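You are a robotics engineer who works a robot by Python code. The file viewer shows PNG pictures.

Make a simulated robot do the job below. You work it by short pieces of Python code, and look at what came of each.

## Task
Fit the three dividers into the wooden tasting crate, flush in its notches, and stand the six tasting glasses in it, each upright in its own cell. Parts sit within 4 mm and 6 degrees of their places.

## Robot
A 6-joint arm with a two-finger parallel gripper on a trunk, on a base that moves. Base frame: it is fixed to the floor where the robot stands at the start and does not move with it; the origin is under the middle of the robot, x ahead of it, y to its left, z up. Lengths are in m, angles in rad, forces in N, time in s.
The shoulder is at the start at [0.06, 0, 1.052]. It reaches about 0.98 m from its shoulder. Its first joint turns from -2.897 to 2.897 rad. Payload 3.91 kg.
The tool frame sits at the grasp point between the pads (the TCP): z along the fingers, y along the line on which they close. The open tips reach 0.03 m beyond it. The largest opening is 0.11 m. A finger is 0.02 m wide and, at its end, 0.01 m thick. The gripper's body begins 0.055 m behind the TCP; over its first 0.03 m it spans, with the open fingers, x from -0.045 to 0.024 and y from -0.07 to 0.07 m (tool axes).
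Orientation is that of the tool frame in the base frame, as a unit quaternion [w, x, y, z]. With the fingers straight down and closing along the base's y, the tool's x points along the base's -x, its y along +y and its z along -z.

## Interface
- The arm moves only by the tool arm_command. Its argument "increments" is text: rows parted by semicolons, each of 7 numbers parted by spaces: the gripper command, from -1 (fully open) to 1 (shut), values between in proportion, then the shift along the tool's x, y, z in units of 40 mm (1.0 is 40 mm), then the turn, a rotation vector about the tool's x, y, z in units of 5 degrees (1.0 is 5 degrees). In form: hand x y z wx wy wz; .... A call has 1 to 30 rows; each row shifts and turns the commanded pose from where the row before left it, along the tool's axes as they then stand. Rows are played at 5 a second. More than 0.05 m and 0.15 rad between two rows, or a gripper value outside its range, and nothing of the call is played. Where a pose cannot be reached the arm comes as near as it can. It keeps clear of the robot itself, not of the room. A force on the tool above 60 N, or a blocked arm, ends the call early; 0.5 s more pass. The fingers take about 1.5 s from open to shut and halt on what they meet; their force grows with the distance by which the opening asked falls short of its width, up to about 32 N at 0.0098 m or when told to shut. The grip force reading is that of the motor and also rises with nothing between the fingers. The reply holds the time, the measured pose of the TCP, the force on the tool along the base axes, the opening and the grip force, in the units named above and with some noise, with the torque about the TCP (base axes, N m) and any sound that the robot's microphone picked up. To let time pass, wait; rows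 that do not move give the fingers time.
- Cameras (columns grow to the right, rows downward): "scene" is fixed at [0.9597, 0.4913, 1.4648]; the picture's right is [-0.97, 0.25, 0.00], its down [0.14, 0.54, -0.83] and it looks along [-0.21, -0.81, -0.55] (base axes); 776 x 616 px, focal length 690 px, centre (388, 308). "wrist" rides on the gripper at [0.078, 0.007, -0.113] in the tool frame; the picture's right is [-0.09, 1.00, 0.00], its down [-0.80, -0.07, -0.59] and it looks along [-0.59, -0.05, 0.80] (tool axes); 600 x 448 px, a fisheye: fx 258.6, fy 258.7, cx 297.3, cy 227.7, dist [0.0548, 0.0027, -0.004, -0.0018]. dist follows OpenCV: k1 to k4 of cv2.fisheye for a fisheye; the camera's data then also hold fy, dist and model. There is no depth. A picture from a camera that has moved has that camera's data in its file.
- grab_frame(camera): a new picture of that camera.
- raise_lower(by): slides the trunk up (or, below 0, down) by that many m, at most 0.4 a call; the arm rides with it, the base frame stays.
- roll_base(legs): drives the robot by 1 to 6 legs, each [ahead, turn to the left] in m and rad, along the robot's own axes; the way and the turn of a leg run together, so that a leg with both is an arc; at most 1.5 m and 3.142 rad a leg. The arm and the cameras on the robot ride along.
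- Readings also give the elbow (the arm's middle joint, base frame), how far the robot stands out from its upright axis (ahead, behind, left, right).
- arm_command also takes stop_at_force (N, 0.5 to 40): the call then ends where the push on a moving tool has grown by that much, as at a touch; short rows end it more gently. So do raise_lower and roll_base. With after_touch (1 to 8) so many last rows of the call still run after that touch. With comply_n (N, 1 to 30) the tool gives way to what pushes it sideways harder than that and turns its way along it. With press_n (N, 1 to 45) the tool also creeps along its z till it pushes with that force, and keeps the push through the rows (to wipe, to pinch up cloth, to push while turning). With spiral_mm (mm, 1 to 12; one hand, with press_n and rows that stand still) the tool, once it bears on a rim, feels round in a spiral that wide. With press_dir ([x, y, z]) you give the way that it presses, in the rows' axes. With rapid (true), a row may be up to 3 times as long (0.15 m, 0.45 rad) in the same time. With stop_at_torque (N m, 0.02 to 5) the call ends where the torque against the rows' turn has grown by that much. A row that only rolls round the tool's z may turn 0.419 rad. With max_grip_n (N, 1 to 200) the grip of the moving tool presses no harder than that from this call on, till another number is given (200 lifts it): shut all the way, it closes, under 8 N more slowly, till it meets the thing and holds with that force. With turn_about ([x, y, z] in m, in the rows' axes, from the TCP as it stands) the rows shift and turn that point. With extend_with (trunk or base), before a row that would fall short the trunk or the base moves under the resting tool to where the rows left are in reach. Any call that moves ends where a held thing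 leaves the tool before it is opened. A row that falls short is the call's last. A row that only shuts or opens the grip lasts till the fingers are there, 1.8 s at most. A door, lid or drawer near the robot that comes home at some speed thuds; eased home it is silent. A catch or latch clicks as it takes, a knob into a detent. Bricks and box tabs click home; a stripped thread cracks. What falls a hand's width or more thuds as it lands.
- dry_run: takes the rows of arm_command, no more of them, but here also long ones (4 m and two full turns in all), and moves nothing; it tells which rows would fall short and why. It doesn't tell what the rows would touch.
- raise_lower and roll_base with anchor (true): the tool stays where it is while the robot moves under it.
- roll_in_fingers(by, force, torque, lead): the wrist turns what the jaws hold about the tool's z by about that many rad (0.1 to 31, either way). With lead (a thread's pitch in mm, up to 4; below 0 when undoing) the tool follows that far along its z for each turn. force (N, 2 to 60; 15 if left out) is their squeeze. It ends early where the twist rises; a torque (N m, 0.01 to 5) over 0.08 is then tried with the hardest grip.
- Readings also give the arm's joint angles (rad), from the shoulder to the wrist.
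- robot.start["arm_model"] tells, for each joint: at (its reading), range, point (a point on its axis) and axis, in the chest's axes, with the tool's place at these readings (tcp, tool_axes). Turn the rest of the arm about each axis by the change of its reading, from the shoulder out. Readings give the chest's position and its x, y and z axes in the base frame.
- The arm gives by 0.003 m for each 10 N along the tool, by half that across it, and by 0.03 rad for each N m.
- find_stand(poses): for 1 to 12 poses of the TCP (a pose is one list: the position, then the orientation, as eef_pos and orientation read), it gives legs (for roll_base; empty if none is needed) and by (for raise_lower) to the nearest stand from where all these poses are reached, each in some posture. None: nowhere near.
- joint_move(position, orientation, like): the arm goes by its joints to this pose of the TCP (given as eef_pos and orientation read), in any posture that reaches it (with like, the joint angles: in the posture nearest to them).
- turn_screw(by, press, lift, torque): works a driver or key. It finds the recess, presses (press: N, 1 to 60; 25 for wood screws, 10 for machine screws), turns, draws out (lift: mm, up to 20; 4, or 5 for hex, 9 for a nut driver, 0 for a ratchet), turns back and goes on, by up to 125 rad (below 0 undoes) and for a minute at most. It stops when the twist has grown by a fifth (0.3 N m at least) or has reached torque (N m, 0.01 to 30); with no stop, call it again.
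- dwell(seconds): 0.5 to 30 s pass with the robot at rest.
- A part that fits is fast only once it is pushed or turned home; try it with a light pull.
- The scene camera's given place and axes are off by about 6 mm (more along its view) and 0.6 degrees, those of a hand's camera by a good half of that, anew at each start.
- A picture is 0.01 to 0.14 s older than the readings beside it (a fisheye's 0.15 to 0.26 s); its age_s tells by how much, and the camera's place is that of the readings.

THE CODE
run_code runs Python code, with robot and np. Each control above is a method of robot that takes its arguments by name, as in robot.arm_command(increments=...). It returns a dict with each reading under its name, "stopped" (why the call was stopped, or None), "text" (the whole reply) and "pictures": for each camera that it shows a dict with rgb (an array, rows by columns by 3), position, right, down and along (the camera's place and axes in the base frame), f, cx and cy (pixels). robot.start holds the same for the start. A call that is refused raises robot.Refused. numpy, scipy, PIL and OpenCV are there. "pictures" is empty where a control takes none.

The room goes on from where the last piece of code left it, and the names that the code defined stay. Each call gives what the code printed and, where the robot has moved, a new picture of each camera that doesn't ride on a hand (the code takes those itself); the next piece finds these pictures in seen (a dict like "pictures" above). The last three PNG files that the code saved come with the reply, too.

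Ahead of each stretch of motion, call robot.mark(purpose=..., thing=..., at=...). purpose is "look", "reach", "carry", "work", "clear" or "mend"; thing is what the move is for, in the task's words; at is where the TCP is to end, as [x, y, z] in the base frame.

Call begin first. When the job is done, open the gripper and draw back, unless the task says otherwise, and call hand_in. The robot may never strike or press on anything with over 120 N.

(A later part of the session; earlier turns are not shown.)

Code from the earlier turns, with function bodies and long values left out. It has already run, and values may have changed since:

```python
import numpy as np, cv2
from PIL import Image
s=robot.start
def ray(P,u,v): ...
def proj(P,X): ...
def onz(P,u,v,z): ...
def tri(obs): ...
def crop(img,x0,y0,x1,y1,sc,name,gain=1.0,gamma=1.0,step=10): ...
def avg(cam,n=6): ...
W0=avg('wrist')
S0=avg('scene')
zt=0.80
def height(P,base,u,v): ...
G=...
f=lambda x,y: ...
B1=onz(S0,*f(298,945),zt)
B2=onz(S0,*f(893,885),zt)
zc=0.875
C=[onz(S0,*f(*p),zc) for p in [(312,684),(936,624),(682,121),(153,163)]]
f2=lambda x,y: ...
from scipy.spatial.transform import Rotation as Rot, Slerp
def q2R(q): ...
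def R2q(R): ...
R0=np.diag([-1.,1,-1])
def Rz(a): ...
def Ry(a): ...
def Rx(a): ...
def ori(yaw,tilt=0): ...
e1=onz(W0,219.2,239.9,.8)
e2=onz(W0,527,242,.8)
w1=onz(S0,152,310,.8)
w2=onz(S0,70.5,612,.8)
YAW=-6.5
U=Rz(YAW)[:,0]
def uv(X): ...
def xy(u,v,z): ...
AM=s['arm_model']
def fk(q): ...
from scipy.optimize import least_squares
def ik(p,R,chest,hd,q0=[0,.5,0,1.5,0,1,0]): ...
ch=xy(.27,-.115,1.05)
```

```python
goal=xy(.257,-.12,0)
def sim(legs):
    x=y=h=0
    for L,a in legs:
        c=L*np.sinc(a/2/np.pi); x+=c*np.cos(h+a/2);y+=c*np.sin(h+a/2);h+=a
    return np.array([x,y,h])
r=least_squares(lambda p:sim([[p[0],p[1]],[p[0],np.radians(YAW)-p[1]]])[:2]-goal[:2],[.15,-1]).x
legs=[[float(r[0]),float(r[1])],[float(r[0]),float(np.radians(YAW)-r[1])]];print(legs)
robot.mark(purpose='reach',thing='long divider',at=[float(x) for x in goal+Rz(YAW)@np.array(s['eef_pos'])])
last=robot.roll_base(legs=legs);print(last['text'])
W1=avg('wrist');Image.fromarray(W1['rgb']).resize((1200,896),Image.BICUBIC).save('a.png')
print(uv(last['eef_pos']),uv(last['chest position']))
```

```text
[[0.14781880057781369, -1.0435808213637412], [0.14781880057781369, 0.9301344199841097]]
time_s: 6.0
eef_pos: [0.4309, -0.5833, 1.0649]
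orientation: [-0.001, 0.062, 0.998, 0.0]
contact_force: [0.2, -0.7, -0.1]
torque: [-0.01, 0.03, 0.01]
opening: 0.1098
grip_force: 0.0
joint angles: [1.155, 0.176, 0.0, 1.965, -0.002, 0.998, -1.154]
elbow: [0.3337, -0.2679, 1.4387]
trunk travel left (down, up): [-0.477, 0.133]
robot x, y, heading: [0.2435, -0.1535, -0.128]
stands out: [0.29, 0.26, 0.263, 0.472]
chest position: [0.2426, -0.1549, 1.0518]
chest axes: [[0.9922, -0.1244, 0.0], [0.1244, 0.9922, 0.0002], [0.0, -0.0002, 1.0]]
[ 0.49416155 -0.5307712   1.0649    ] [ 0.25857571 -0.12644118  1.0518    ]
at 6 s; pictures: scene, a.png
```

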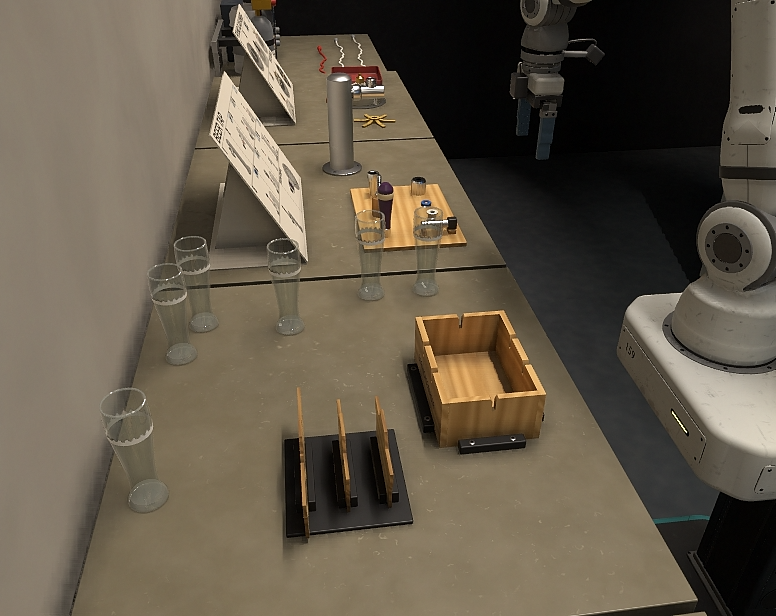

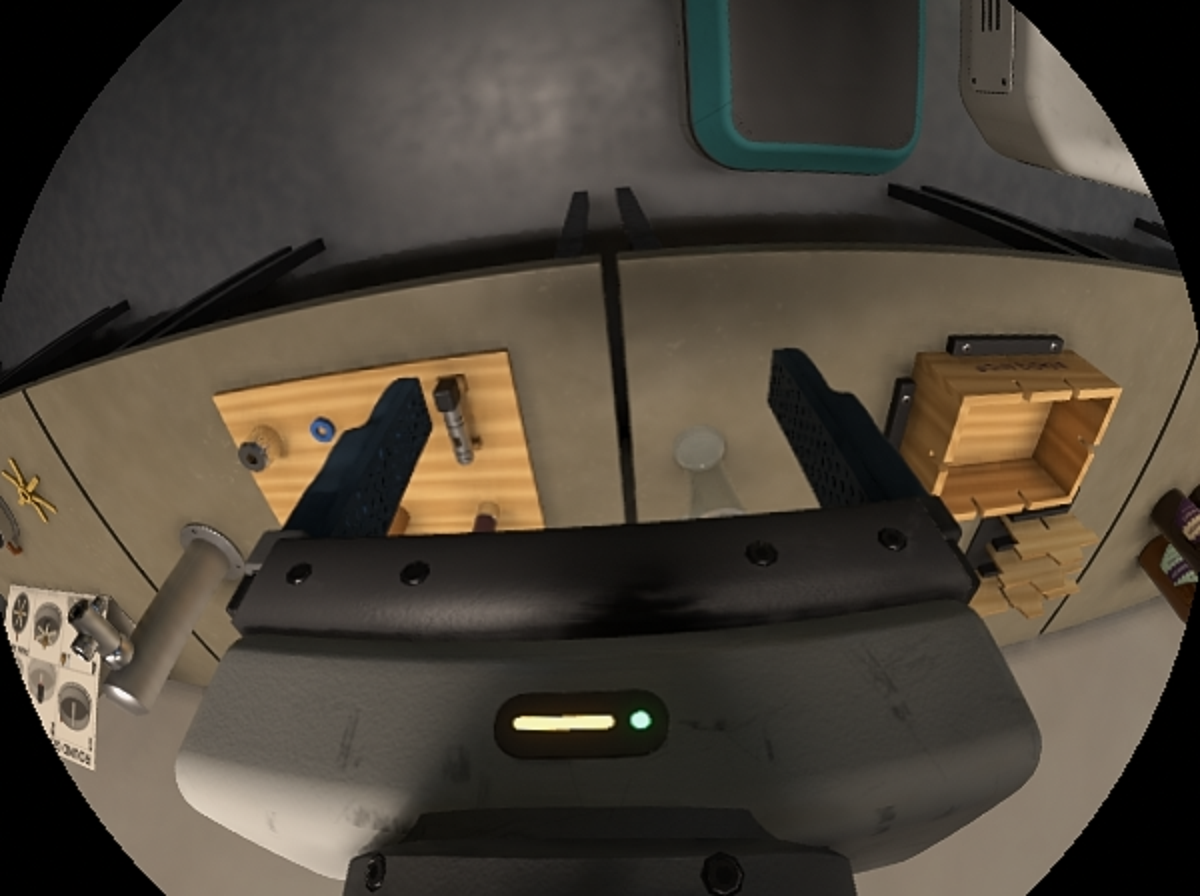

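```python
S1=avg('scene')
from scipy.interpolate import CubicSpline, PchipInterpolator
def g_of(op): return float(np.clip(1-op/.055,-1,1))
def cur(): return np.array(last['eef_pos'],float),q2R(last['orientation'])
def rows_from(p0,Ra,poses,gs):
    rows=[];p=p0;R=Ra
    for (pn,Rn),g in zip(poses,gs):
        d=R.T@(pn-p)/.04; w=np.degrees(Rot.from_matrix(R.T@Rn).as_rotvec())/5
        rows.append(' '.join('%.5f'%x for x in [g,*d,*w]));p=pn;R=Rn
    return '; '.join(rows)
def plan(p0,Ra,wps,v=.2,wmax=.62,acc=.35,blend=.04):
    # wps: list of (p,R); corners rounded, trapezoid speed
    Ps=[p0]+[np.array(w[0],float) for w in wps];Rs=[Ra]+[w[1] for w in wps]
    L=[max(np.linalg.norm(Ps[i+1]-Ps[i]),Rot.from_matrix(Rs[i].T@Rs[i+1]).magnitude()*v/wmax,1e-5) for i in range(len(wps))]
    S=np.r_[0,np.cumsum(L)];sl=Slerp(S,Rot.from_matrix(Rs));Pa=np.array(Ps)
    lin=lambda x:np.array([np.interp(x,S,Pa[:,k]) for k in range(3)])
    def pos(x):
        for i in range(1,len(S)-1):
            b=min(blend,L[i-1]/2,L[i]/2)
            if abs(x-S[i])<b:
                t=(x-S[i]+b)/(2*b);return (1-t)**2*lin(S[i]-b)+2*t*(1-t)*Pa[i]+t*t*lin(S[i]+b)
        return lin(x)
    D=S[-1];vm=min(v,np.sqrt(D*acc));ta=vm/acc;T=D/vm+ta;n=max(2,int(np.ceil(T/.2)))
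    out=[]
    for t in np.linspace(0,T,n+1)[1:]:
        x=.5*acc*t*t if t<ta else (D-.5*acc*(T-t)**2 if t>T-ta else vm*(t-ta/2))
        x=min(max(x,0),D);out.append((pos(x),sl(x).as_matrix()))
    return out
GR=-1.
def show(r):
    R=q2R(r['orientation'])
    print('t',r['time_s'],'uv',uv(r['eef_pos']).round(4),'eul',Rot.from_matrix(Rz(-YAW)@R@R0).as_euler('ZYX',degrees=True).round(2),'F',(Rz(-YAW)@np.array(r['contact_force'])).round(1),'T',r['torque'],'op',r['opening'],'gf',r['grip_force'],'stop',r['stopped'],'q',r['joint angles'])
    known=('time_s','eef_pos','orientation','contact_force','torque','opening','grip_force','joint angles','elbow','trunk travel','robot x','stands out','chest')
    ex=[l for l in r['text'].split('\n') if not l.startswith(known)]
    if ex: print('   ',ex)
def move(wps,g=None,v=.2,acc=.35,blend=.04,hold=0,dry=False,gstart=0,**kw):
    global last,GR
    p0,Ra=cur();ps=plan(p0,Ra,wps,v=v,acc=acc,blend=blend);ps+= [ps[-1]]*hold
    gs=[GR if (g is None or i<gstart) else g for i in range(len(ps))]
    assert len(ps)<=30,len(ps)
    rows=rows_from(p0,Ra,ps,gs)
    if dry: print(len(ps),robot.dry_run(increments=rows)['text']);return
    last=robot.arm_command(increments=rows,**kw);GR=gs[-1];show(last);return last
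def mark(purpose,thing,at): robot.mark(purpose=purpose,thing=thing,at=[float(x) for x in at])
def O(yaw,tilt=0): return ori(YAW+yaw,tilt)
def big(P,name='a.png'): Image.fromarray(P['rgb']).resize((1200,896),Image.BICUBIC).save(name)
A=(xy(.735,-.135,1.04),O(25))
move([A],dry=True)
mark('reach','long divider',A[0])
move([A])
W2=avg('wrist');S2=avg('scene');big(W2)
```

```text
15 every row is in reach
t 9.6 uv [ 0.7335 -0.1349  1.0421] eul [25.03  0.24 -0.08] F [-0.4  0.8  0.6] T [-0.02, 0.02, 0.0] op 0.1098 gf 0.0 stop None q [0.007, 0.15, 0.0, 2.073, -0.002, 0.92, -0.456]
    ["joints allow a turn about the tool's z of: [3.316, -2.443]"]
at 10 s; pictures: scene, a.png
```

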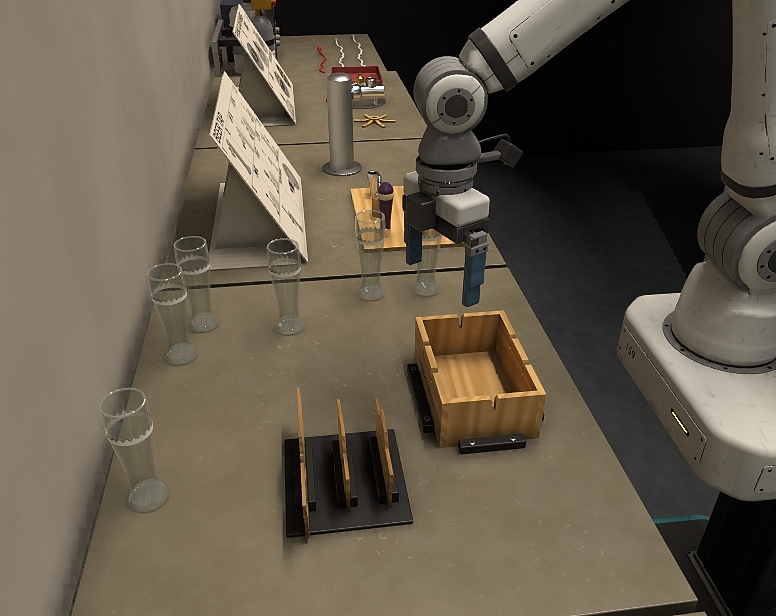

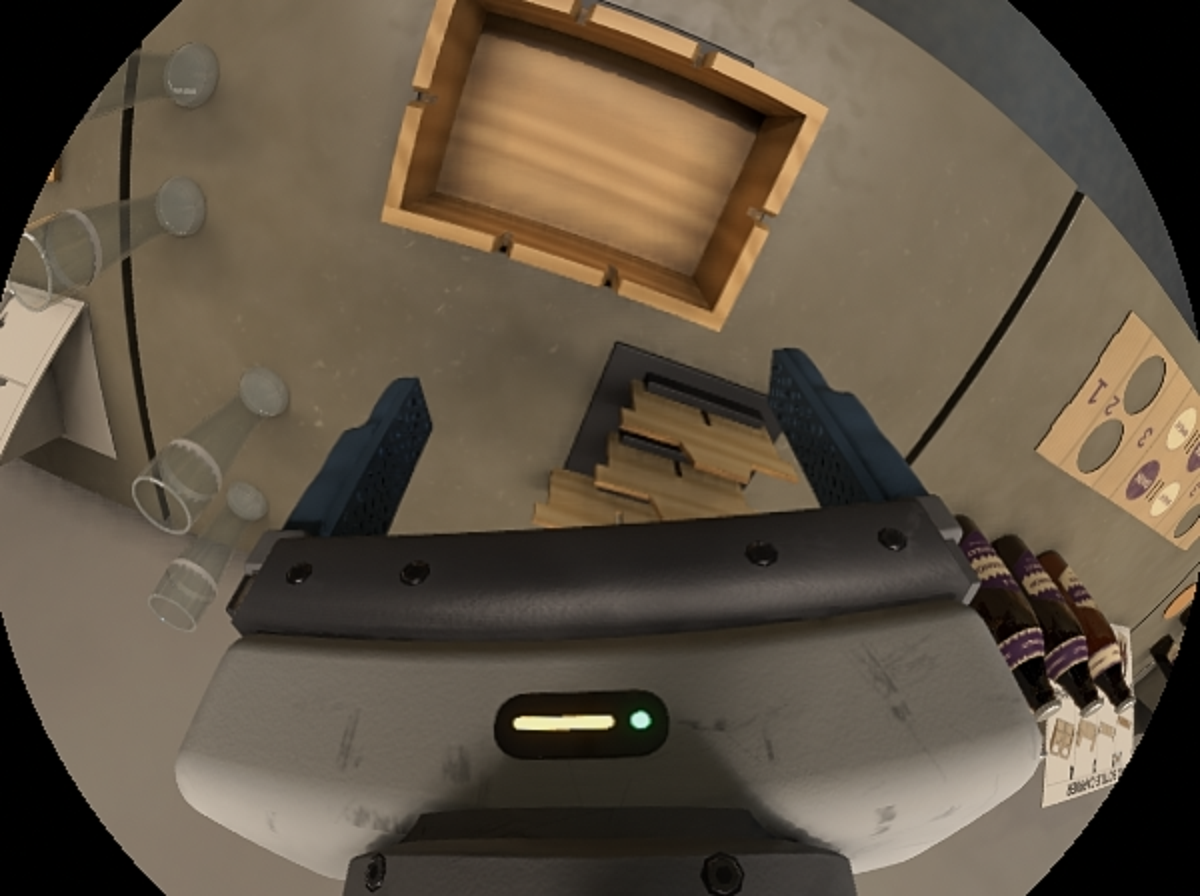

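```python
crop(W2['rgb'],255,165,415,275,8,'a.png',gamma=.7)
crop(W2['rgb'],180,0,425,175,5,'b.png',gamma=.9)
crop(W1['rgb'],440,160,570,320,7,'c.png',gamma=.8)
```

```text
at 10 s; pictures: a.png, b.png, c.png
```

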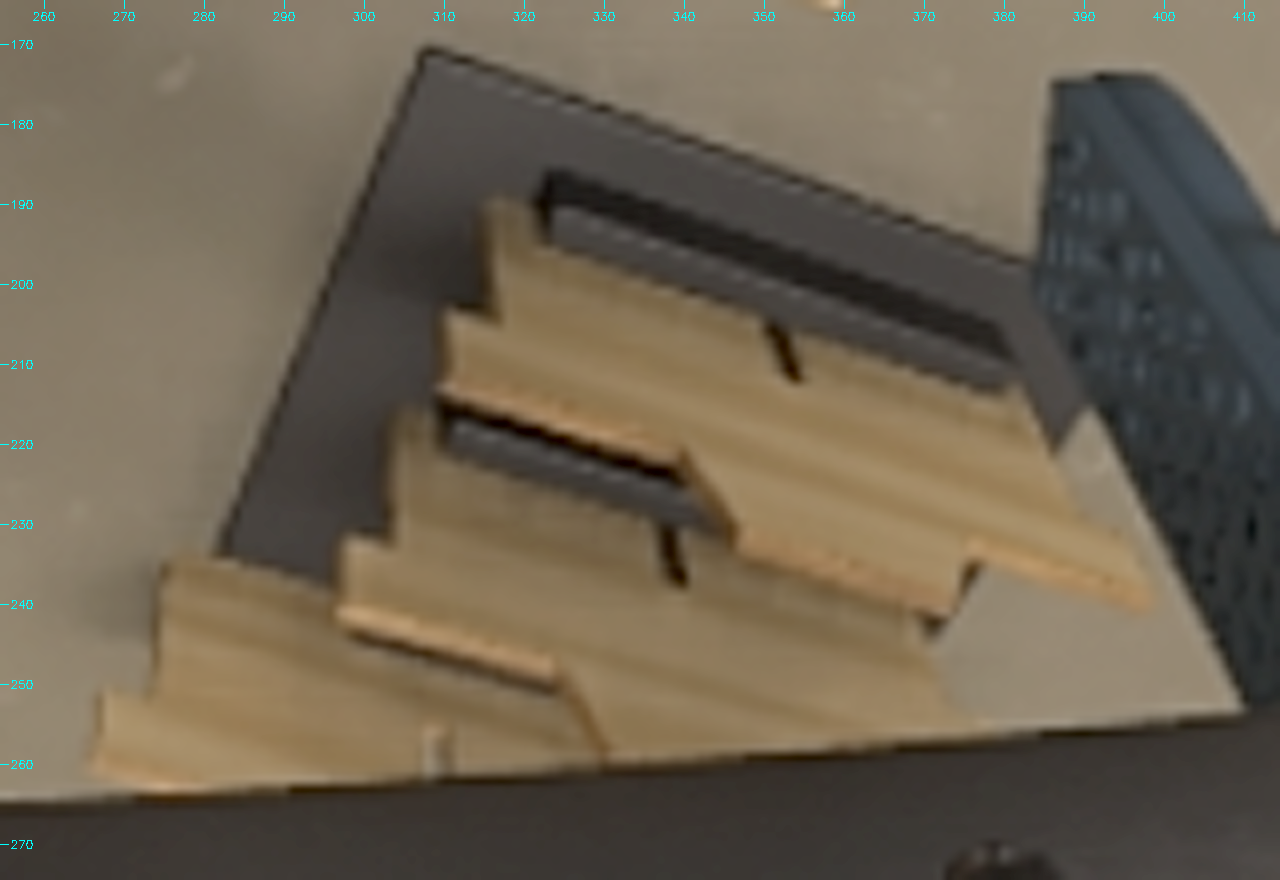

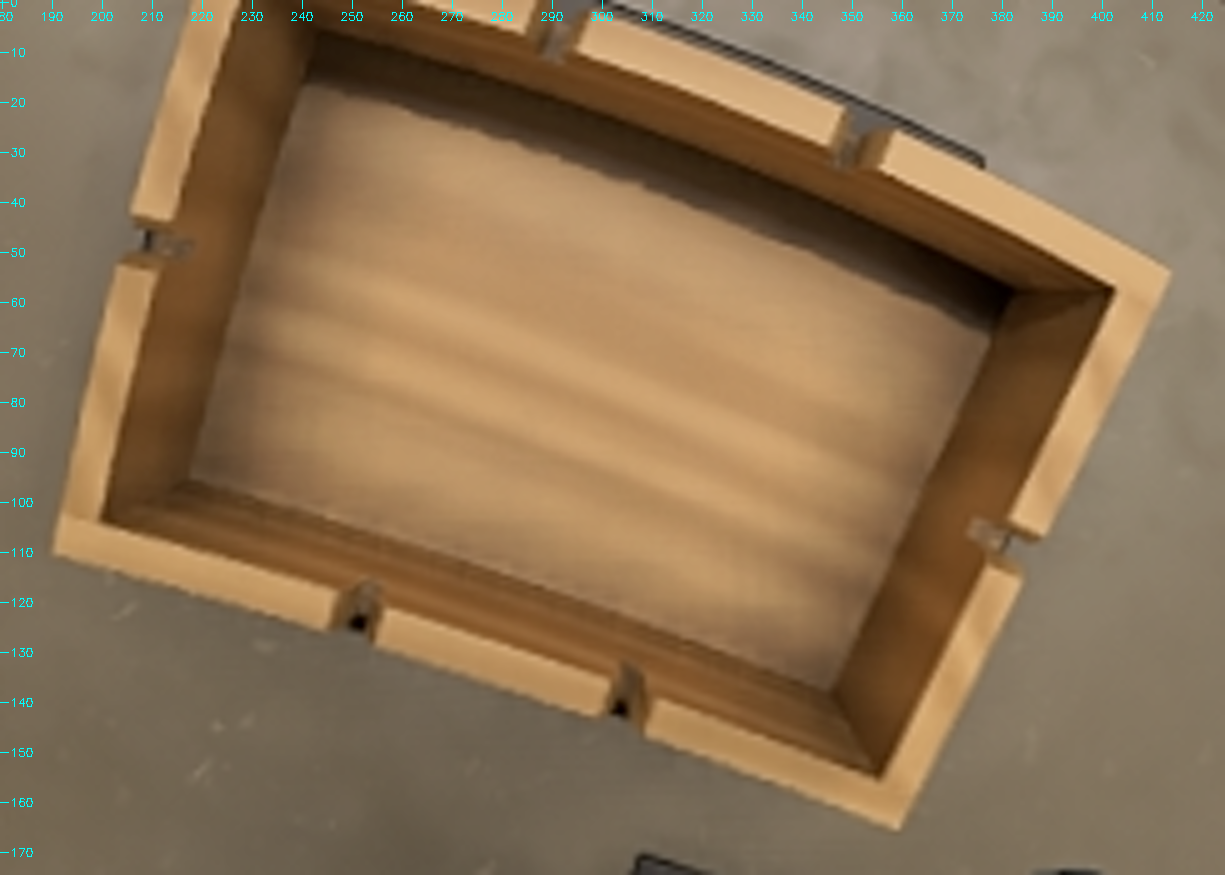

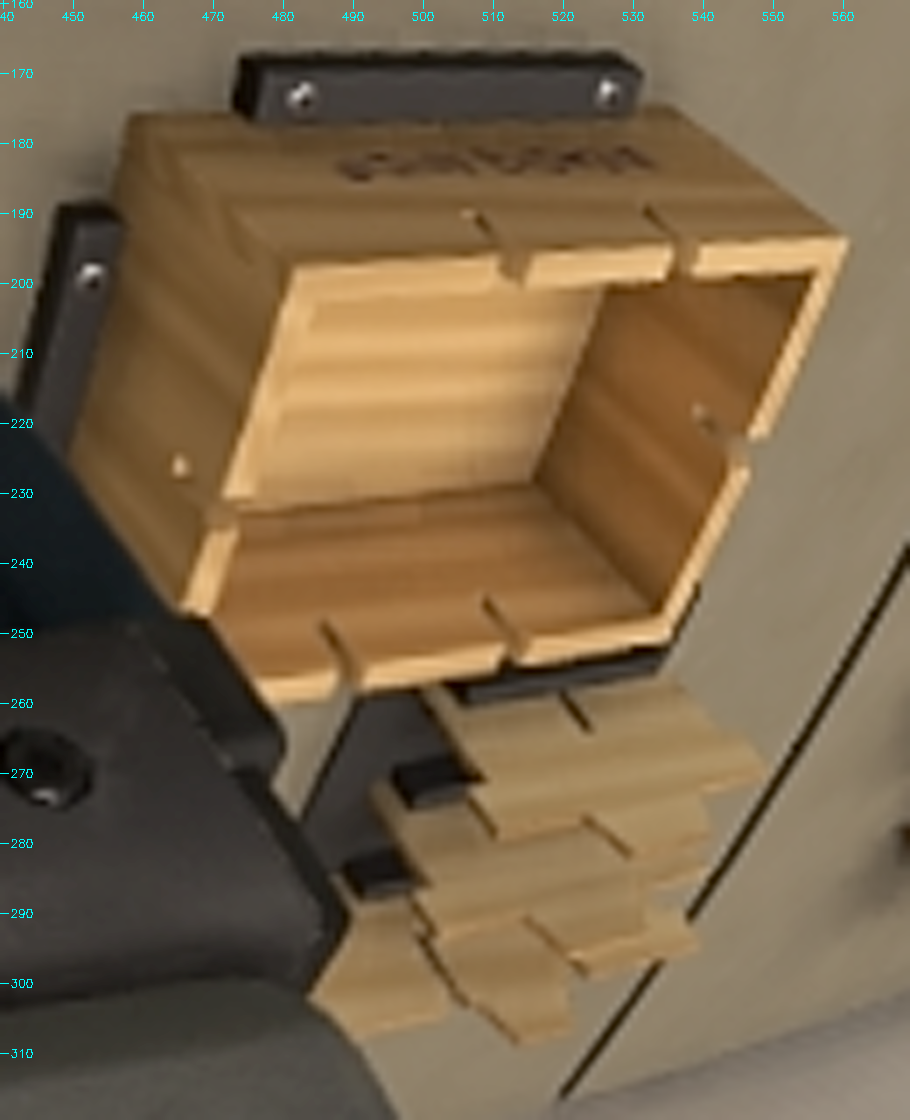

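```python
def cp(x0,y0,sc): return lambda X,Y:(x0+X/sc-.5,y0+Y/sc-.5)
a2=cp(255,165,8);b2=cp(180,0,5);c1=cp(440,160,7);s1=cp(390,290,6);s2=cp(260,370,6);s3=cp(325,385,8)
VW={'W0':W0,'W1':W1,'W2':W2,'S':S0}
PT={
 'c++':{'W2':b2(899,830),'W1':c1(668,640),'S':s1(312,684)},
 'c-+':{'W2':b2(1172,272),'W1':c1(850,237),'S':s1(936,624)},
 'c+-':{'W2':b2(52,553),'S':s1(153,163)},
 'c--':{'W1':c1(290,267),'S':s1(682,121)},
 'i-+':{'W2':b2(1114,288),'W1':c1(817,269),'S':s1(884,603)},
 'i+-':{'W2':b2(102,521),'S':s1(197,182)},
 'd1a':{'W2':a2(441,388),'W1':c1(497,837),'S':s3(414,89)},
 'd1b':{'W2':a2(1152,603),'W1':c1(764,773),'S':s3(535,718)},
 'd1ta':{'W2':a2(738,542),'W1':c1(632,856),'S':s3(457,193)},
 'd1tb':{'W2':a2(950,608),'W1':c1(710,830),'S':s3(487,375)},
 'd2a':{'W2':a2(340,615),'W1':c1(437,937),'S':s3(107,113)},
 'd2b':{'W1':c1(708,868),'S':s3(183,755)},
 'rk':{'W2':a2(423,48),'S':s2(802,354)},
 'seam':{'W0':(219.2,239.9),'W1':(308.5,128.7),'S':(507,266.7)},
 'brd':{'W0':(78.8,256),'W1':(106.5,197.3),'S':(437.3,183.3)},
 'blue':{'W0':(119.3,276),'W1':(160.3,214.5),'S':(425.5,202)},
}
CAL={'w':np.zeros(6),'s':np.zeros(6)}
def corr(P,c=None):
    if c is None: c=CAL['w' if P.get('model')=='fisheye' else 's']
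    M=np.stack([P['right'],P['down'],P['along']],1);u_,_,vt=np.linalg.svd(M);M=u_@vt
    Q=dict(P);Q['position']=P['position']+M@c[:3];M2=M@Rot.from_rotvec(c[3:]).as_matrix()
    Q['right'],Q['down'],Q['along']=M2.T;return Q
X0={k:tri([(VW[n],*p) for n,p in o.items()])[0] for k,o in PT.items()}
ks=list(PT)
sw=np.r_[.002,.002,.002,[.004]*3];ss=np.r_[.004,.004,.008,[.007]*3]
def res(x):
    Q={n:corr(P,x[6:12] if n=='S' else x[:6]) for n,P in VW.items()};r=[x[:6]/sw,x[6:12]/ss]
    for i,k in enumerate(ks):
        for n,p in PT[k].items(): r.append((proj(Q[n],x[12+3*i:15+3*i])[0]-p)/.4)
    return np.concatenate(r)
r=least_squares(res,np.r_[np.zeros(12),np.concatenate([X0[k] for k in ks])],loss='soft_l1',x_scale=.001)
print(r.x[:12].round(4),np.sqrt(np.mean(r.fun[12:]**2))*.4)
CAL['w']=r.x[:6];CAL['s']=r.x[6:12]
for i,k in enumerate(ks): print(k,uv(r.x[12+3*i:15+3*i]).round(4),uv(X0[k]).round(4))
def onplane(P,px,p0,n):
    r_=ray(P,*px);return P['position']+r_*((p0-P['position'])@n)/(r_@n)
Sc=corr(S0);Wc=corr(W2)
zd=r.x[12+3*ks.index('d1a')+2];ud=uv(r.x[12+3*ks.index('d1a'):][:3])[0]
print('long',[uv(onz(Sc,*s2(*p),zd)).round(4) for p in [(266,815),(231,103)]])
print('d1 face',[uv(onplane(Wc,a2(*p),xy(ud-.002,0,0),U)).round(4) for p in [(487,197),(497,320),(447,310),(795,381),(1128,541),(685,452),(968,541)]])
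print('d3 face',[uv(onplane(Wc,a2(*p),xy(ud+.098,0,0),U)).round(4) for p in [(180,558),(163,575),(157,697),(103,692),(93,760),(437,727)]])
```

```text
[ 0.0012 -0.001  -0.0007  0.003   0.006   0.0031 -0.0021 -0.0007  0.0029
  0.002   0.0013 -0.003 ] 0.22941182488141326
c++ [ 0.7385 -0.0547  0.8801] [ 0.7407 -0.0556  0.8767]
c-+ [ 0.6015 -0.0554  0.8801] [ 0.6026 -0.0557  0.8757]
c+- [ 0.7385 -0.2529  0.8799] [ 0.7399 -0.2549  0.8769]
c-- [ 0.6014 -0.256   0.8787] [ 0.6022 -0.2569  0.8752]
i-+ [ 0.6104 -0.0648  0.8794] [ 0.6117 -0.0651  0.8753]
i+- [ 0.7289 -0.2434  0.8797] [ 0.7303 -0.2454  0.8764]
d1a [ 0.8192 -0.0838  0.8781] [ 0.8216 -0.0852  0.8754]
d1b [0.8183 0.053  0.8779] [0.821  0.0522 0.8743]
d1ta [ 0.8182 -0.0353  0.8983] [ 0.8207 -0.0365  0.8953]
d1tb [0.8187 0.0045 0.8979] [0.8208 0.0036 0.8942]
d2a [ 0.8683 -0.0835  0.8785] [ 0.871  -0.0852  0.8758]
d2b [0.8682 0.0539 0.8787] [0.8693 0.0524 0.8742]
rk [ 0.7942 -0.0943  0.807 ] [ 0.7964 -0.0953  0.8036]
seam [ 0.5119 -0.5136  0.8004] [ 0.5134 -0.5164  0.7986]
brd [ 0.5719 -0.8976  0.8114] [ 0.5728 -0.9009  0.8122]
blue [ 0.621  -0.7875  0.8173] [ 0.6221 -0.7903  0.8179]
long [array([0.918 , 0.0844, 0.8781]), array([ 0.9182, -0.1147,  0.8781])]
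d1 face [array([ 0.8172, -0.0724,  0.8095]), array([ 0.8172, -0.0738,  0.8551]), array([ 0.8172, -0.083 ,  0.8571]), array([ 0.8172, -0.0139,  0.8418]), array([0.8172, 0.0546, 0.8595]), array([ 0.8172, -0.0421,  0.8786]), array([0.8172, 0.013 , 0.8781])]
d3 face [array([ 0.9172, -0.101 ,  0.8105]), array([ 0.9172, -0.1042,  0.8178]), array([ 0.9172, -0.103 ,  0.8554]), array([ 0.9172, -0.1136,  0.8581]), array([ 0.9172, -0.1138,  0.8771]), array([ 0.9172, -0.0444,  0.8419])]
at 10 s; pictures: none, as the robot has not moved
```

```python
B=(xy(.918,-.0152,.955),O(90))
mark('reach','long divider',B[0])
move([B],g=g_of(.03))
W3=avg('wrist');S3=avg('scene');big(W3);L3=last
```

```text
t 12.7 uv [ 0.9189 -0.0152  0.955 ] eul [ 8.985e+01 -4.900e-01  3.000e-02] F [-0.4  0.4  0. ] T [-0.01, 0.0, -0.01] op 0.03 gf 0.0 stop None q [-0.192, 0.681, 0.0, 1.494, 0.007, 0.965, -1.391]
    ["joints allow a turn about the tool's z of: [4.363, -1.571]"]
at 13 s; pictures: scene, a.png
```

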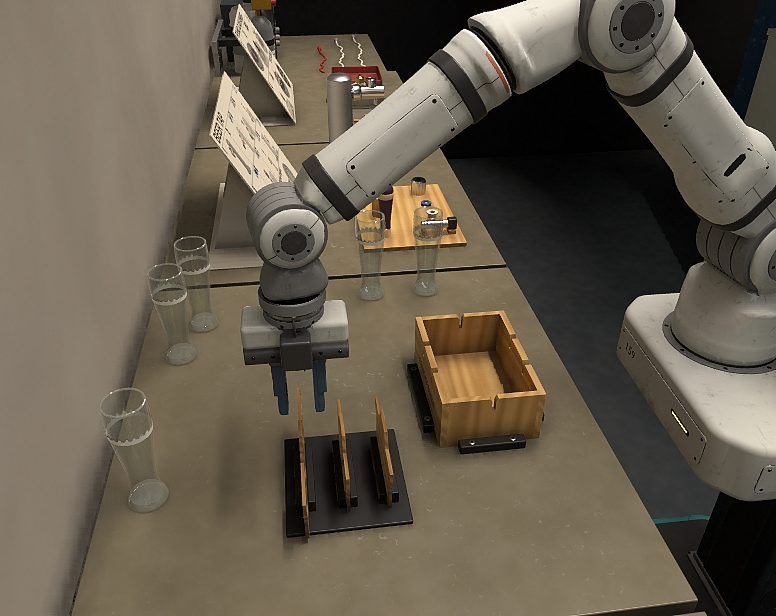

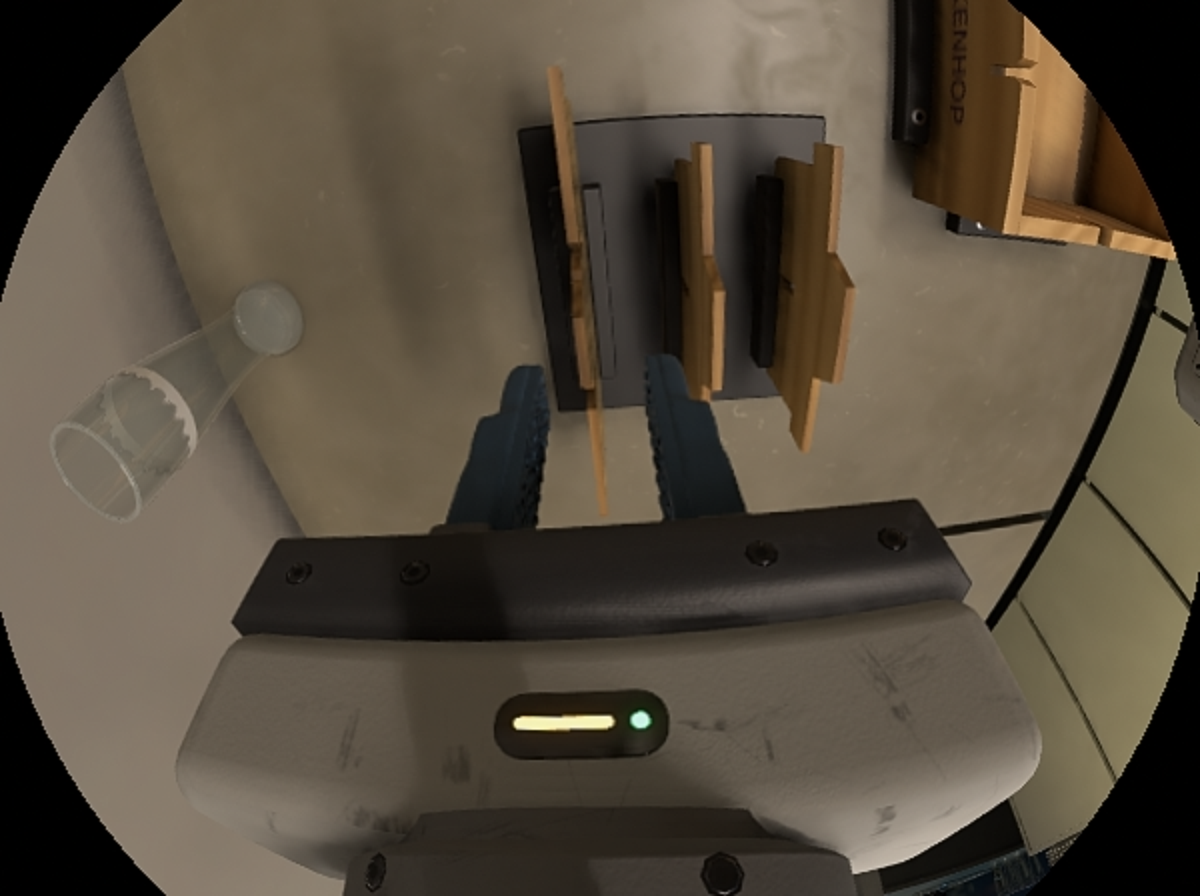

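```python
crop(W3['rgb'],240,20,440,270,5,'a.png',gamma=.7)
crop(W3['rgb'],440,0,600,140,8,'b.png',gamma=.8)
i1=crop(S3['rgb'],260,355,340,425,7,'c.png',gamma=.7);i2=crop(S2['rgb'],395,235,495,315,7,'c.png',gamma=.7)
im=np.zeros((560,1260,3),np.uint8);im[:490,:560]=i1;im[:,560:]=i2;Image.fromarray(im).save('c.png')
```

```text
at 13 s; pictures: a.png, b.png, c.png
```

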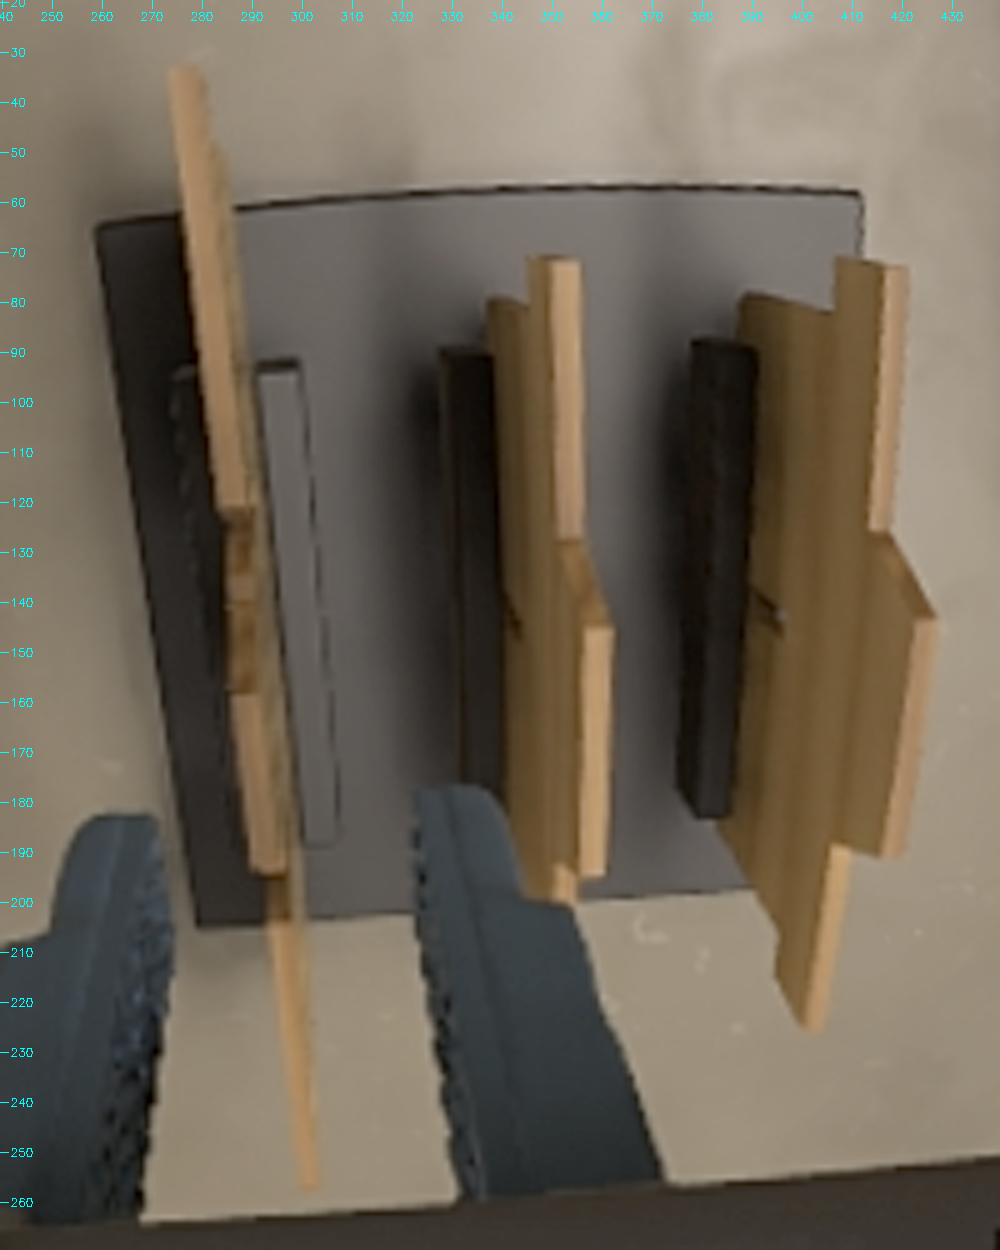

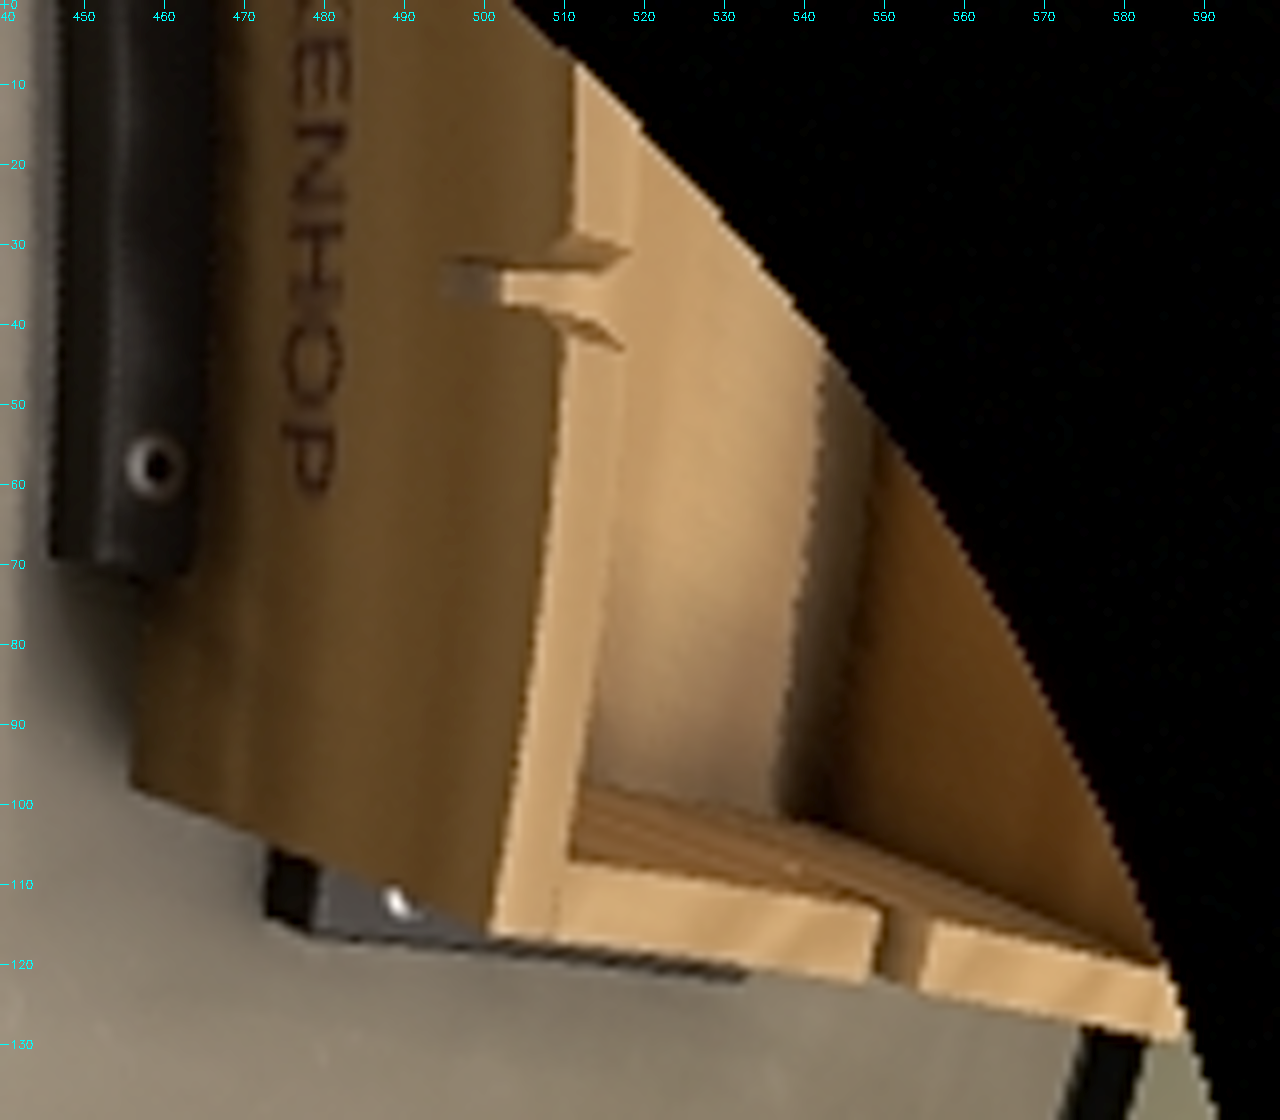

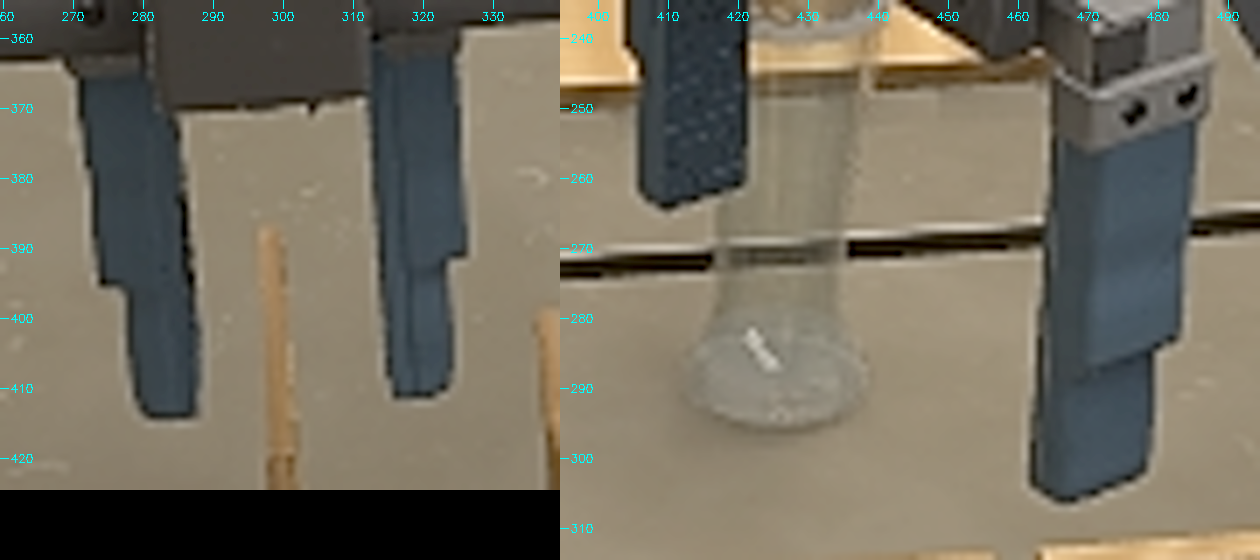

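```python
def camM(P):
    M=np.stack([P['right'],P['down'],P['along']],1);a,_,b=np.linalg.svd(M);return a@b
MR=R0.T@camM(W0); MP=np.array([.078,.007,-.113])
def toolpose(P):
    R=camM(P)@MR.T;return P['position']-R@MP,R
for P in (W1,W2,W3):
    p,R=toolpose(P);print(uv(p).round(4),Rot.from_matrix(Rz(-YAW)@R@R0).as_euler('ZYX',degrees=True).round(2))
print([robot.grab_frame(camera='wrist')['pictures']['wrist']['position'] for _ in range(3)])
a3=cp(240,20,5);b3=cp(440,0,8);f3=cp(260,355,7);f2=cp(395-80,235,7)
VW['W3']=W3
for k,p in {'c++':b3(492,935),'d1a':a3(896,265),'d1b':a3(813,1031),'d1ta':a3(927,621),'d1tb':a3(890,857),'d2a':a3(565,258),'rk':a3(863,190)}.items(): PT[k]['W3']=p
PT['i++']={'W3':b3(568,858),'W2':b2(881,778)}
PT['d3a']={'W3':a3(185,66),'S':s2(231,103),'W2':a2(93,768)}
PT['d3b']={'W3':a3(311,1190),'S':s2(266,815),'W1':c1(703,946)}
PT['cb++']={'W3':b3(129,787),'S':s1(298,945)}
PT['rk2']={'W3':a3(94,226),'S':s2(146,418)}
PT['n+']={'W3':b3(894,985),'W2':b2(1033,556),'S':s1(625,654)}
PT['d2ta']={'W3':a3(600,626),'W2':a2(612,756),'S':s3(127,222)};del PT['d2ta']['W2']
PT['d2tb']={'W3':a3(593,879),'S':s3(149,407)}
FO=[('W3',W3,a3(155,815),(1,-1,.03)),('W3',W3,a3(417,790),(1,1,.03)),('W2',W2,a2(1051,79),(1,1,.1098)),
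    ('S',W3,f3(197,418),(-1,-1,.03)),('S',W3,f3(391,398),(-1,1,.03)),('S',W2,f2(665,210),(-1,-1,.1098)),('S',W2,f2(748,184),(1,-1,.1098))]
def BA(verbose=True):
    ks=list(PT);X0={k:tri([(VW[n],*p) for n,p in o.items()])[0] for k,o in PT.items()}
    def res(x):
        Q={n:corr(P,x[6:12] if n=='S' else x[:6]) for n,P in VW.items()};r=[x[:6]/sw,x[6:12]/ss,x[12:15]/.0007]
        for n,P,px,(sx,sy,op) in FO:
            p,R=toolpose(P);r.append((proj(Q[n],p+R@np.array([sx*(.01+x[12]),sy*(op/2+x[13]),.03+x[14]]))[0]-px)/.6)
        for i,k in enumerate(ks):
            for n,p in PT[k].items(): r.append((proj(Q[n],x[15+3*i:18+3*i])[0]-p)/.35)
        return np.concatenate(r)
    r=least_squares(res,np.r_[np.zeros(15),np.concatenate([X0[k] for k in ks])],loss='soft_l1',x_scale=.001)
    sd=np.sqrt(np.diag(np.linalg.inv(r.jac.T@r.jac)))
    print(r.x[:15].round(4),sd[:15].round(4),np.sqrt(np.mean(r.fun[15:]**2)),r.fun[15:15+2*len(FO)].round(1))
    CAL['w']=r.x[:6];CAL['s']=r.x[6:12];out={}
    for i,k in enumerate(ks):
        out[k]=uv(r.x[15+3*i:18+3*i]);print(k,out[k].round(4),sd[15+3*i:18+3*i].round(4))
    return out
XX=BA()
Wc=corr(W3)
print('long tab',[uv(onz(Wc,*a3(*p),XX['d1ta'][2])).round(4) for p in [(244,693),(268,874)]],'slot',uv(onz(Wc,*a3(232,506),XX['d3a'][2])).round(4))
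print('thick',uv(onz(Wc,*a3(551,258),XX['d2a'][2]))-uv(onz(Wc,*a3(580,258),XX['d2a'][2])))
```

```text
[ 0.4913 -0.5317  1.0646] [-0.71  0.29 -0.04]
[ 0.733  -0.1359  1.0409] [25.    0.29 -0.03]
[ 0.9174 -0.0181  0.9547] [ 8.971e+01 -2.900e-01 -2.000e-02]
[array([ 0.8932, -0.199 ,  1.0673]), array([ 0.8932, -0.199 ,  1.0673]), array([ 0.8932, -0.199 ,  1.0673])]
[-0.0008 -0.0001  0.0006  0.0044  0.0032  0.0031 -0.0075  0.0022 -0.0011
  0.0036  0.0033 -0.004  -0.0005  0.0008 -0.0001] [0.0003 0.0007 0.0008 0.0021 0.0011 0.0009 0.002  0.0019 0.0017 0.0021
 0.0021 0.0022 0.0004 0.0003 0.0007] 0.6933511738428019 [-0.6 -0.8 -1.4  0.6 -0.  -0.4  1.3 -0.8  1.1  0.  -0.1  0.2 -0.2 -0.1]
c++ [ 0.7412 -0.0561  0.8769] [0.0005 0.0003 0.001 ]
c-+ [ 0.6033 -0.0566  0.8772] [0.0005 0.0004 0.001 ]
c+- [ 0.7412 -0.2561  0.8767] [0.0005 0.0008 0.0013]
c-- [ 0.6032 -0.2581  0.8763] [0.001  0.0007 0.0011]
i-+ [ 0.6122 -0.066   0.8765] [0.0006 0.0004 0.0011]
i+- [ 0.7315 -0.2465  0.8764] [0.0005 0.0008 0.0013]
d1a [ 0.8228 -0.0853  0.8747] [0.0004 0.0004 0.001 ]
d1b [0.822  0.0529 0.8746] [0.0003 0.0004 0.001 ]
d1ta [ 0.8224 -0.0361  0.8948] [0.0004 0.0004 0.001 ]
d1tb [0.8225 0.0037 0.8944] [0.0003 0.0004 0.001 ]
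d2a [ 0.8724 -0.0854  0.8748] [0.0004 0.0004 0.0011]
d2b [0.8721 0.0532 0.8748] [0.0005 0.001  0.0014]
rk [ 0.7975 -0.096   0.803 ] [0.0005 0.0005 0.0012]
seam [ 0.5129 -0.5168  0.7986] [0.0012 0.0006 0.0015]
brd [ 0.5729 -0.9022  0.8104] [0.0012 0.0021 0.0021]
blue [ 0.6223 -0.792   0.8157] [0.0011 0.0016 0.002 ]
i++ [ 0.7312 -0.0654  0.876 ] [0.0005 0.0004 0.001 ]
d3a [ 0.9221 -0.1157  0.8754] [0.0003 0.0005 0.0012]
d3b [0.9222 0.0841 0.8744] [0.0004 0.0005 0.0011]
cb++ [ 0.7411 -0.0565  0.7993] [0.0007 0.0004 0.0012]
rk2 [ 0.9466 -0.0949  0.8036] [0.0004 0.0006 0.0015]
n+ [ 0.6717 -0.0566  0.8767] [0.0006 0.0003 0.001 ]
d2ta [ 0.8722 -0.0366  0.8948] [0.0003 0.0004 0.001 ]
d2tb [0.8722 0.0041 0.8951] [0.0003 0.0004 0.001 ]
long tab [array([ 0.9225, -0.0304,  0.8948]), array([ 9.221e-01, -9.000e-04,  8.948e-01])] slot [ 0.9224 -0.0527  0.8754]
thick [ 4.11671671e-03 -9.92346186e-05  0.00000000e+00]
at 13 s; pictures: none, as the robot has not moved
```

```python
LOG=[]
def fkpose(r):
    p,R,_=fk(r['joint angles']);C=np.array(r['chest axes']).T
    return CH+C@p,C@R
CH=np.mean([[0.2426,-0.1549,1.0518],L3['chest position']],0);print(L3['chest position'],L3['chest axes'],L3['robot x, y, heading'])
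def eul(R): return Rot.from_matrix(Rz(-YAW)@R@R0).as_euler('ZYX',degrees=True).round(2)
for q in [[1.155,0.176,0.0,1.965,-0.002,0.998,-1.154],[0.007,0.15,0.0,2.073,-0.002,0.92,-0.456],L3['joint angles']]:
    p,R=fkpose({'joint angles':q,'chest axes':L3['chest axes']});print(uv(p).round(4),eul(R))
def shift(P,d):
    Q=dict(P);Q['position']=P['position']+d[:3];M=Rot.from_rotvec(d[3:]).as_matrix()
    for k in ['right','down','along']: Q[k]=M@P[k]
    return Q
EE={'W0':np.array(s['eef_pos']),'W1':np.array([0.4309,-0.5833,1.0649]),'W2':xy(.7335,-.1349,1.0421),'W3':np.array(L3['eef_pos'])}
DV={}
def BA():
    ks=list(PT);X0={k:tri([(VW[n],*p) for n,p in o.items()])[0] for k,o in PT.items()}
    vs=[n for n in VW if n!='S'];o=15+6*len(vs)
    def res(x):
        Q={n:corr(shift(VW[n],x[15+6*i:21+6*i]),x[:6]) for i,n in enumerate(vs)};Q['S']=corr(S0,x[6:12])
        r=[x[:6]/sw,x[6:12]/ss,x[12:15]/.0007]
        TP={}
        for i,n in enumerate(vs):
            d=x[15+6*i:21+6*i];TP[id(VW[n])]=toolpose(shift(VW[n],d))
            r+=[d/np.r_[[.001]*3,[.001]*3],(TP[id(VW[n])][0]-EE[n])/.001]
        for n,P,px,(sx,sy,op) in FO:
            p,R=TP[id(P)];r.append((proj(Q[n],p+R@np.array([sx*(.01+x[12]),sy*(op/2+x[13]),.03+x[14]]))[0]-px)/.6)
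        for i,k in enumerate(ks):
            for n,p in PT[k].items(): r.append((proj(Q[n],x[o+3*i:o+3+3*i])[0]-p)/.35)
        return np.concatenate(r)
    r=least_squares(res,np.r_[np.zeros(o),np.concatenate([X0[k] for k in ks])],loss='soft_l1',x_scale=.001)
    print(r.x[:15].round(4),np.sqrt(np.mean(r.fun[15:]**2)),r.cost)
    CAL['w']=r.x[:6];CAL['s']=r.x[6:12];out={}
    for i,n in enumerate(vs):
        DV[n]=r.x[15+6*i:21+6*i];p,R=toolpose(shift(VW[n],DV[n]));print(n,uv(p).round(4),eul(R))
    for i,k in enumerate(ks):
        out[k]=uv(r.x[o+3*i:o+3+3*i]);print(k,out[k].round(4))
    return out
XX=BA()
```

```text
[0.2429, -0.1547, 1.0518] [[0.9922, -0.1243, -0.0003], [0.1243, 0.9922, 0.0], [0.0003, 0.0, 1.0]] [0.2435, -0.1535, -0.128]
[ 0.4914 -0.5312  1.0662] [-0.65  0.04 -0.17]
[ 0.7324 -0.1348  1.0421] [25.14  0.13 -0.03]
[ 0.9159 -0.0166  0.9547] [ 8.982e+01 -3.400e-01 -1.000e-02]
[-0.0009 -0.0003  0.0006  0.0036  0.004   0.0003 -0.0043  0.0014 -0.0008
  0.0025 -0.0008 -0.0048 -0.0004  0.0008 -0.0001] 0.6501156718713325 31.79335248617994
W0 [ 0.2813 -0.3729  1.0657] [6.51 0.02 0.02]
W1 [ 0.4932 -0.5313  1.0651] [-0.71  0.26 -0.04]
W2 [ 0.7337 -0.1353  1.0411] [ 2.499e+01  2.900e-01 -2.000e-02]
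W3 [ 0.9175 -0.0171  0.9553] [ 8.973e+01 -2.900e-01 -2.000e-02]
c++ [ 0.7417 -0.0557  0.8774]
c-+ [ 0.604  -0.0565  0.8775]
c+- [ 0.7423 -0.2556  0.8767]
c-- [ 0.6046 -0.2576  0.8765]
i-+ [ 0.6129 -0.0659  0.8768]
i+- [ 0.7326 -0.246   0.8765]
d1a [ 0.8232 -0.0846  0.8752]
d1b [0.822  0.0534 0.8751]
d1ta [ 0.8226 -0.0355  0.8953]
d1tb [0.8226 0.0043 0.8949]
d2a [ 0.8728 -0.0846  0.8754]
d2b [0.872  0.0538 0.8753]
rk [ 0.7982 -0.0953  0.8035]
seam [ 0.5152 -0.5165  0.798 ]
brd [ 0.5766 -0.9043  0.8088]
blue [ 0.6258 -0.7927  0.8147]
i++ [ 0.7317 -0.065   0.8765]
d3a [ 0.9225 -0.1147  0.8759]
d3b [0.922  0.0849 0.8751]
cb++ [ 0.7417 -0.056   0.7997]
rk2 [ 0.9471 -0.0938  0.8041]
n+ [ 0.6722 -0.0564  0.877 ]
d2ta [ 0.8724 -0.0358  0.8953]
d2tb [0.8723 0.0048 0.8956]
at 13 s; pictures: none, as the robot has not moved
```

```python
def T(p,R): M=np.eye(4);M[:3,:3]=R;M[:3,3]=p;return M
Tc=T(CH,Rz(-7.143))@T(np.array(AM['tcp']),R0)
Tc=Tc@np.linalg.inv(T(EE['W1'],q2R([-0.001,0.062,0.998,0])))@T(*A);print(uv(Tc[:3,3]).round(4),eul(Tc[:3,:3]))
Tc=Tc@np.linalg.inv(T(EE['W2'],Rz(YAW)@Rot.from_euler('ZYX',[25.03,.24,-.08],degrees=True).as_matrix()@R0))@T(*B);print(uv(Tc[:3,3]).round(4),eul(Tc[:3,:3]))
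```

```text
[ 0.7321 -0.1352  1.0414] [24.97 -0.11 -0.04]
[ 0.9172 -0.0155  0.9557] [89.94 -0.18 -0.3 ]
at 13 s; pictures: none, as the robot has not moved
```

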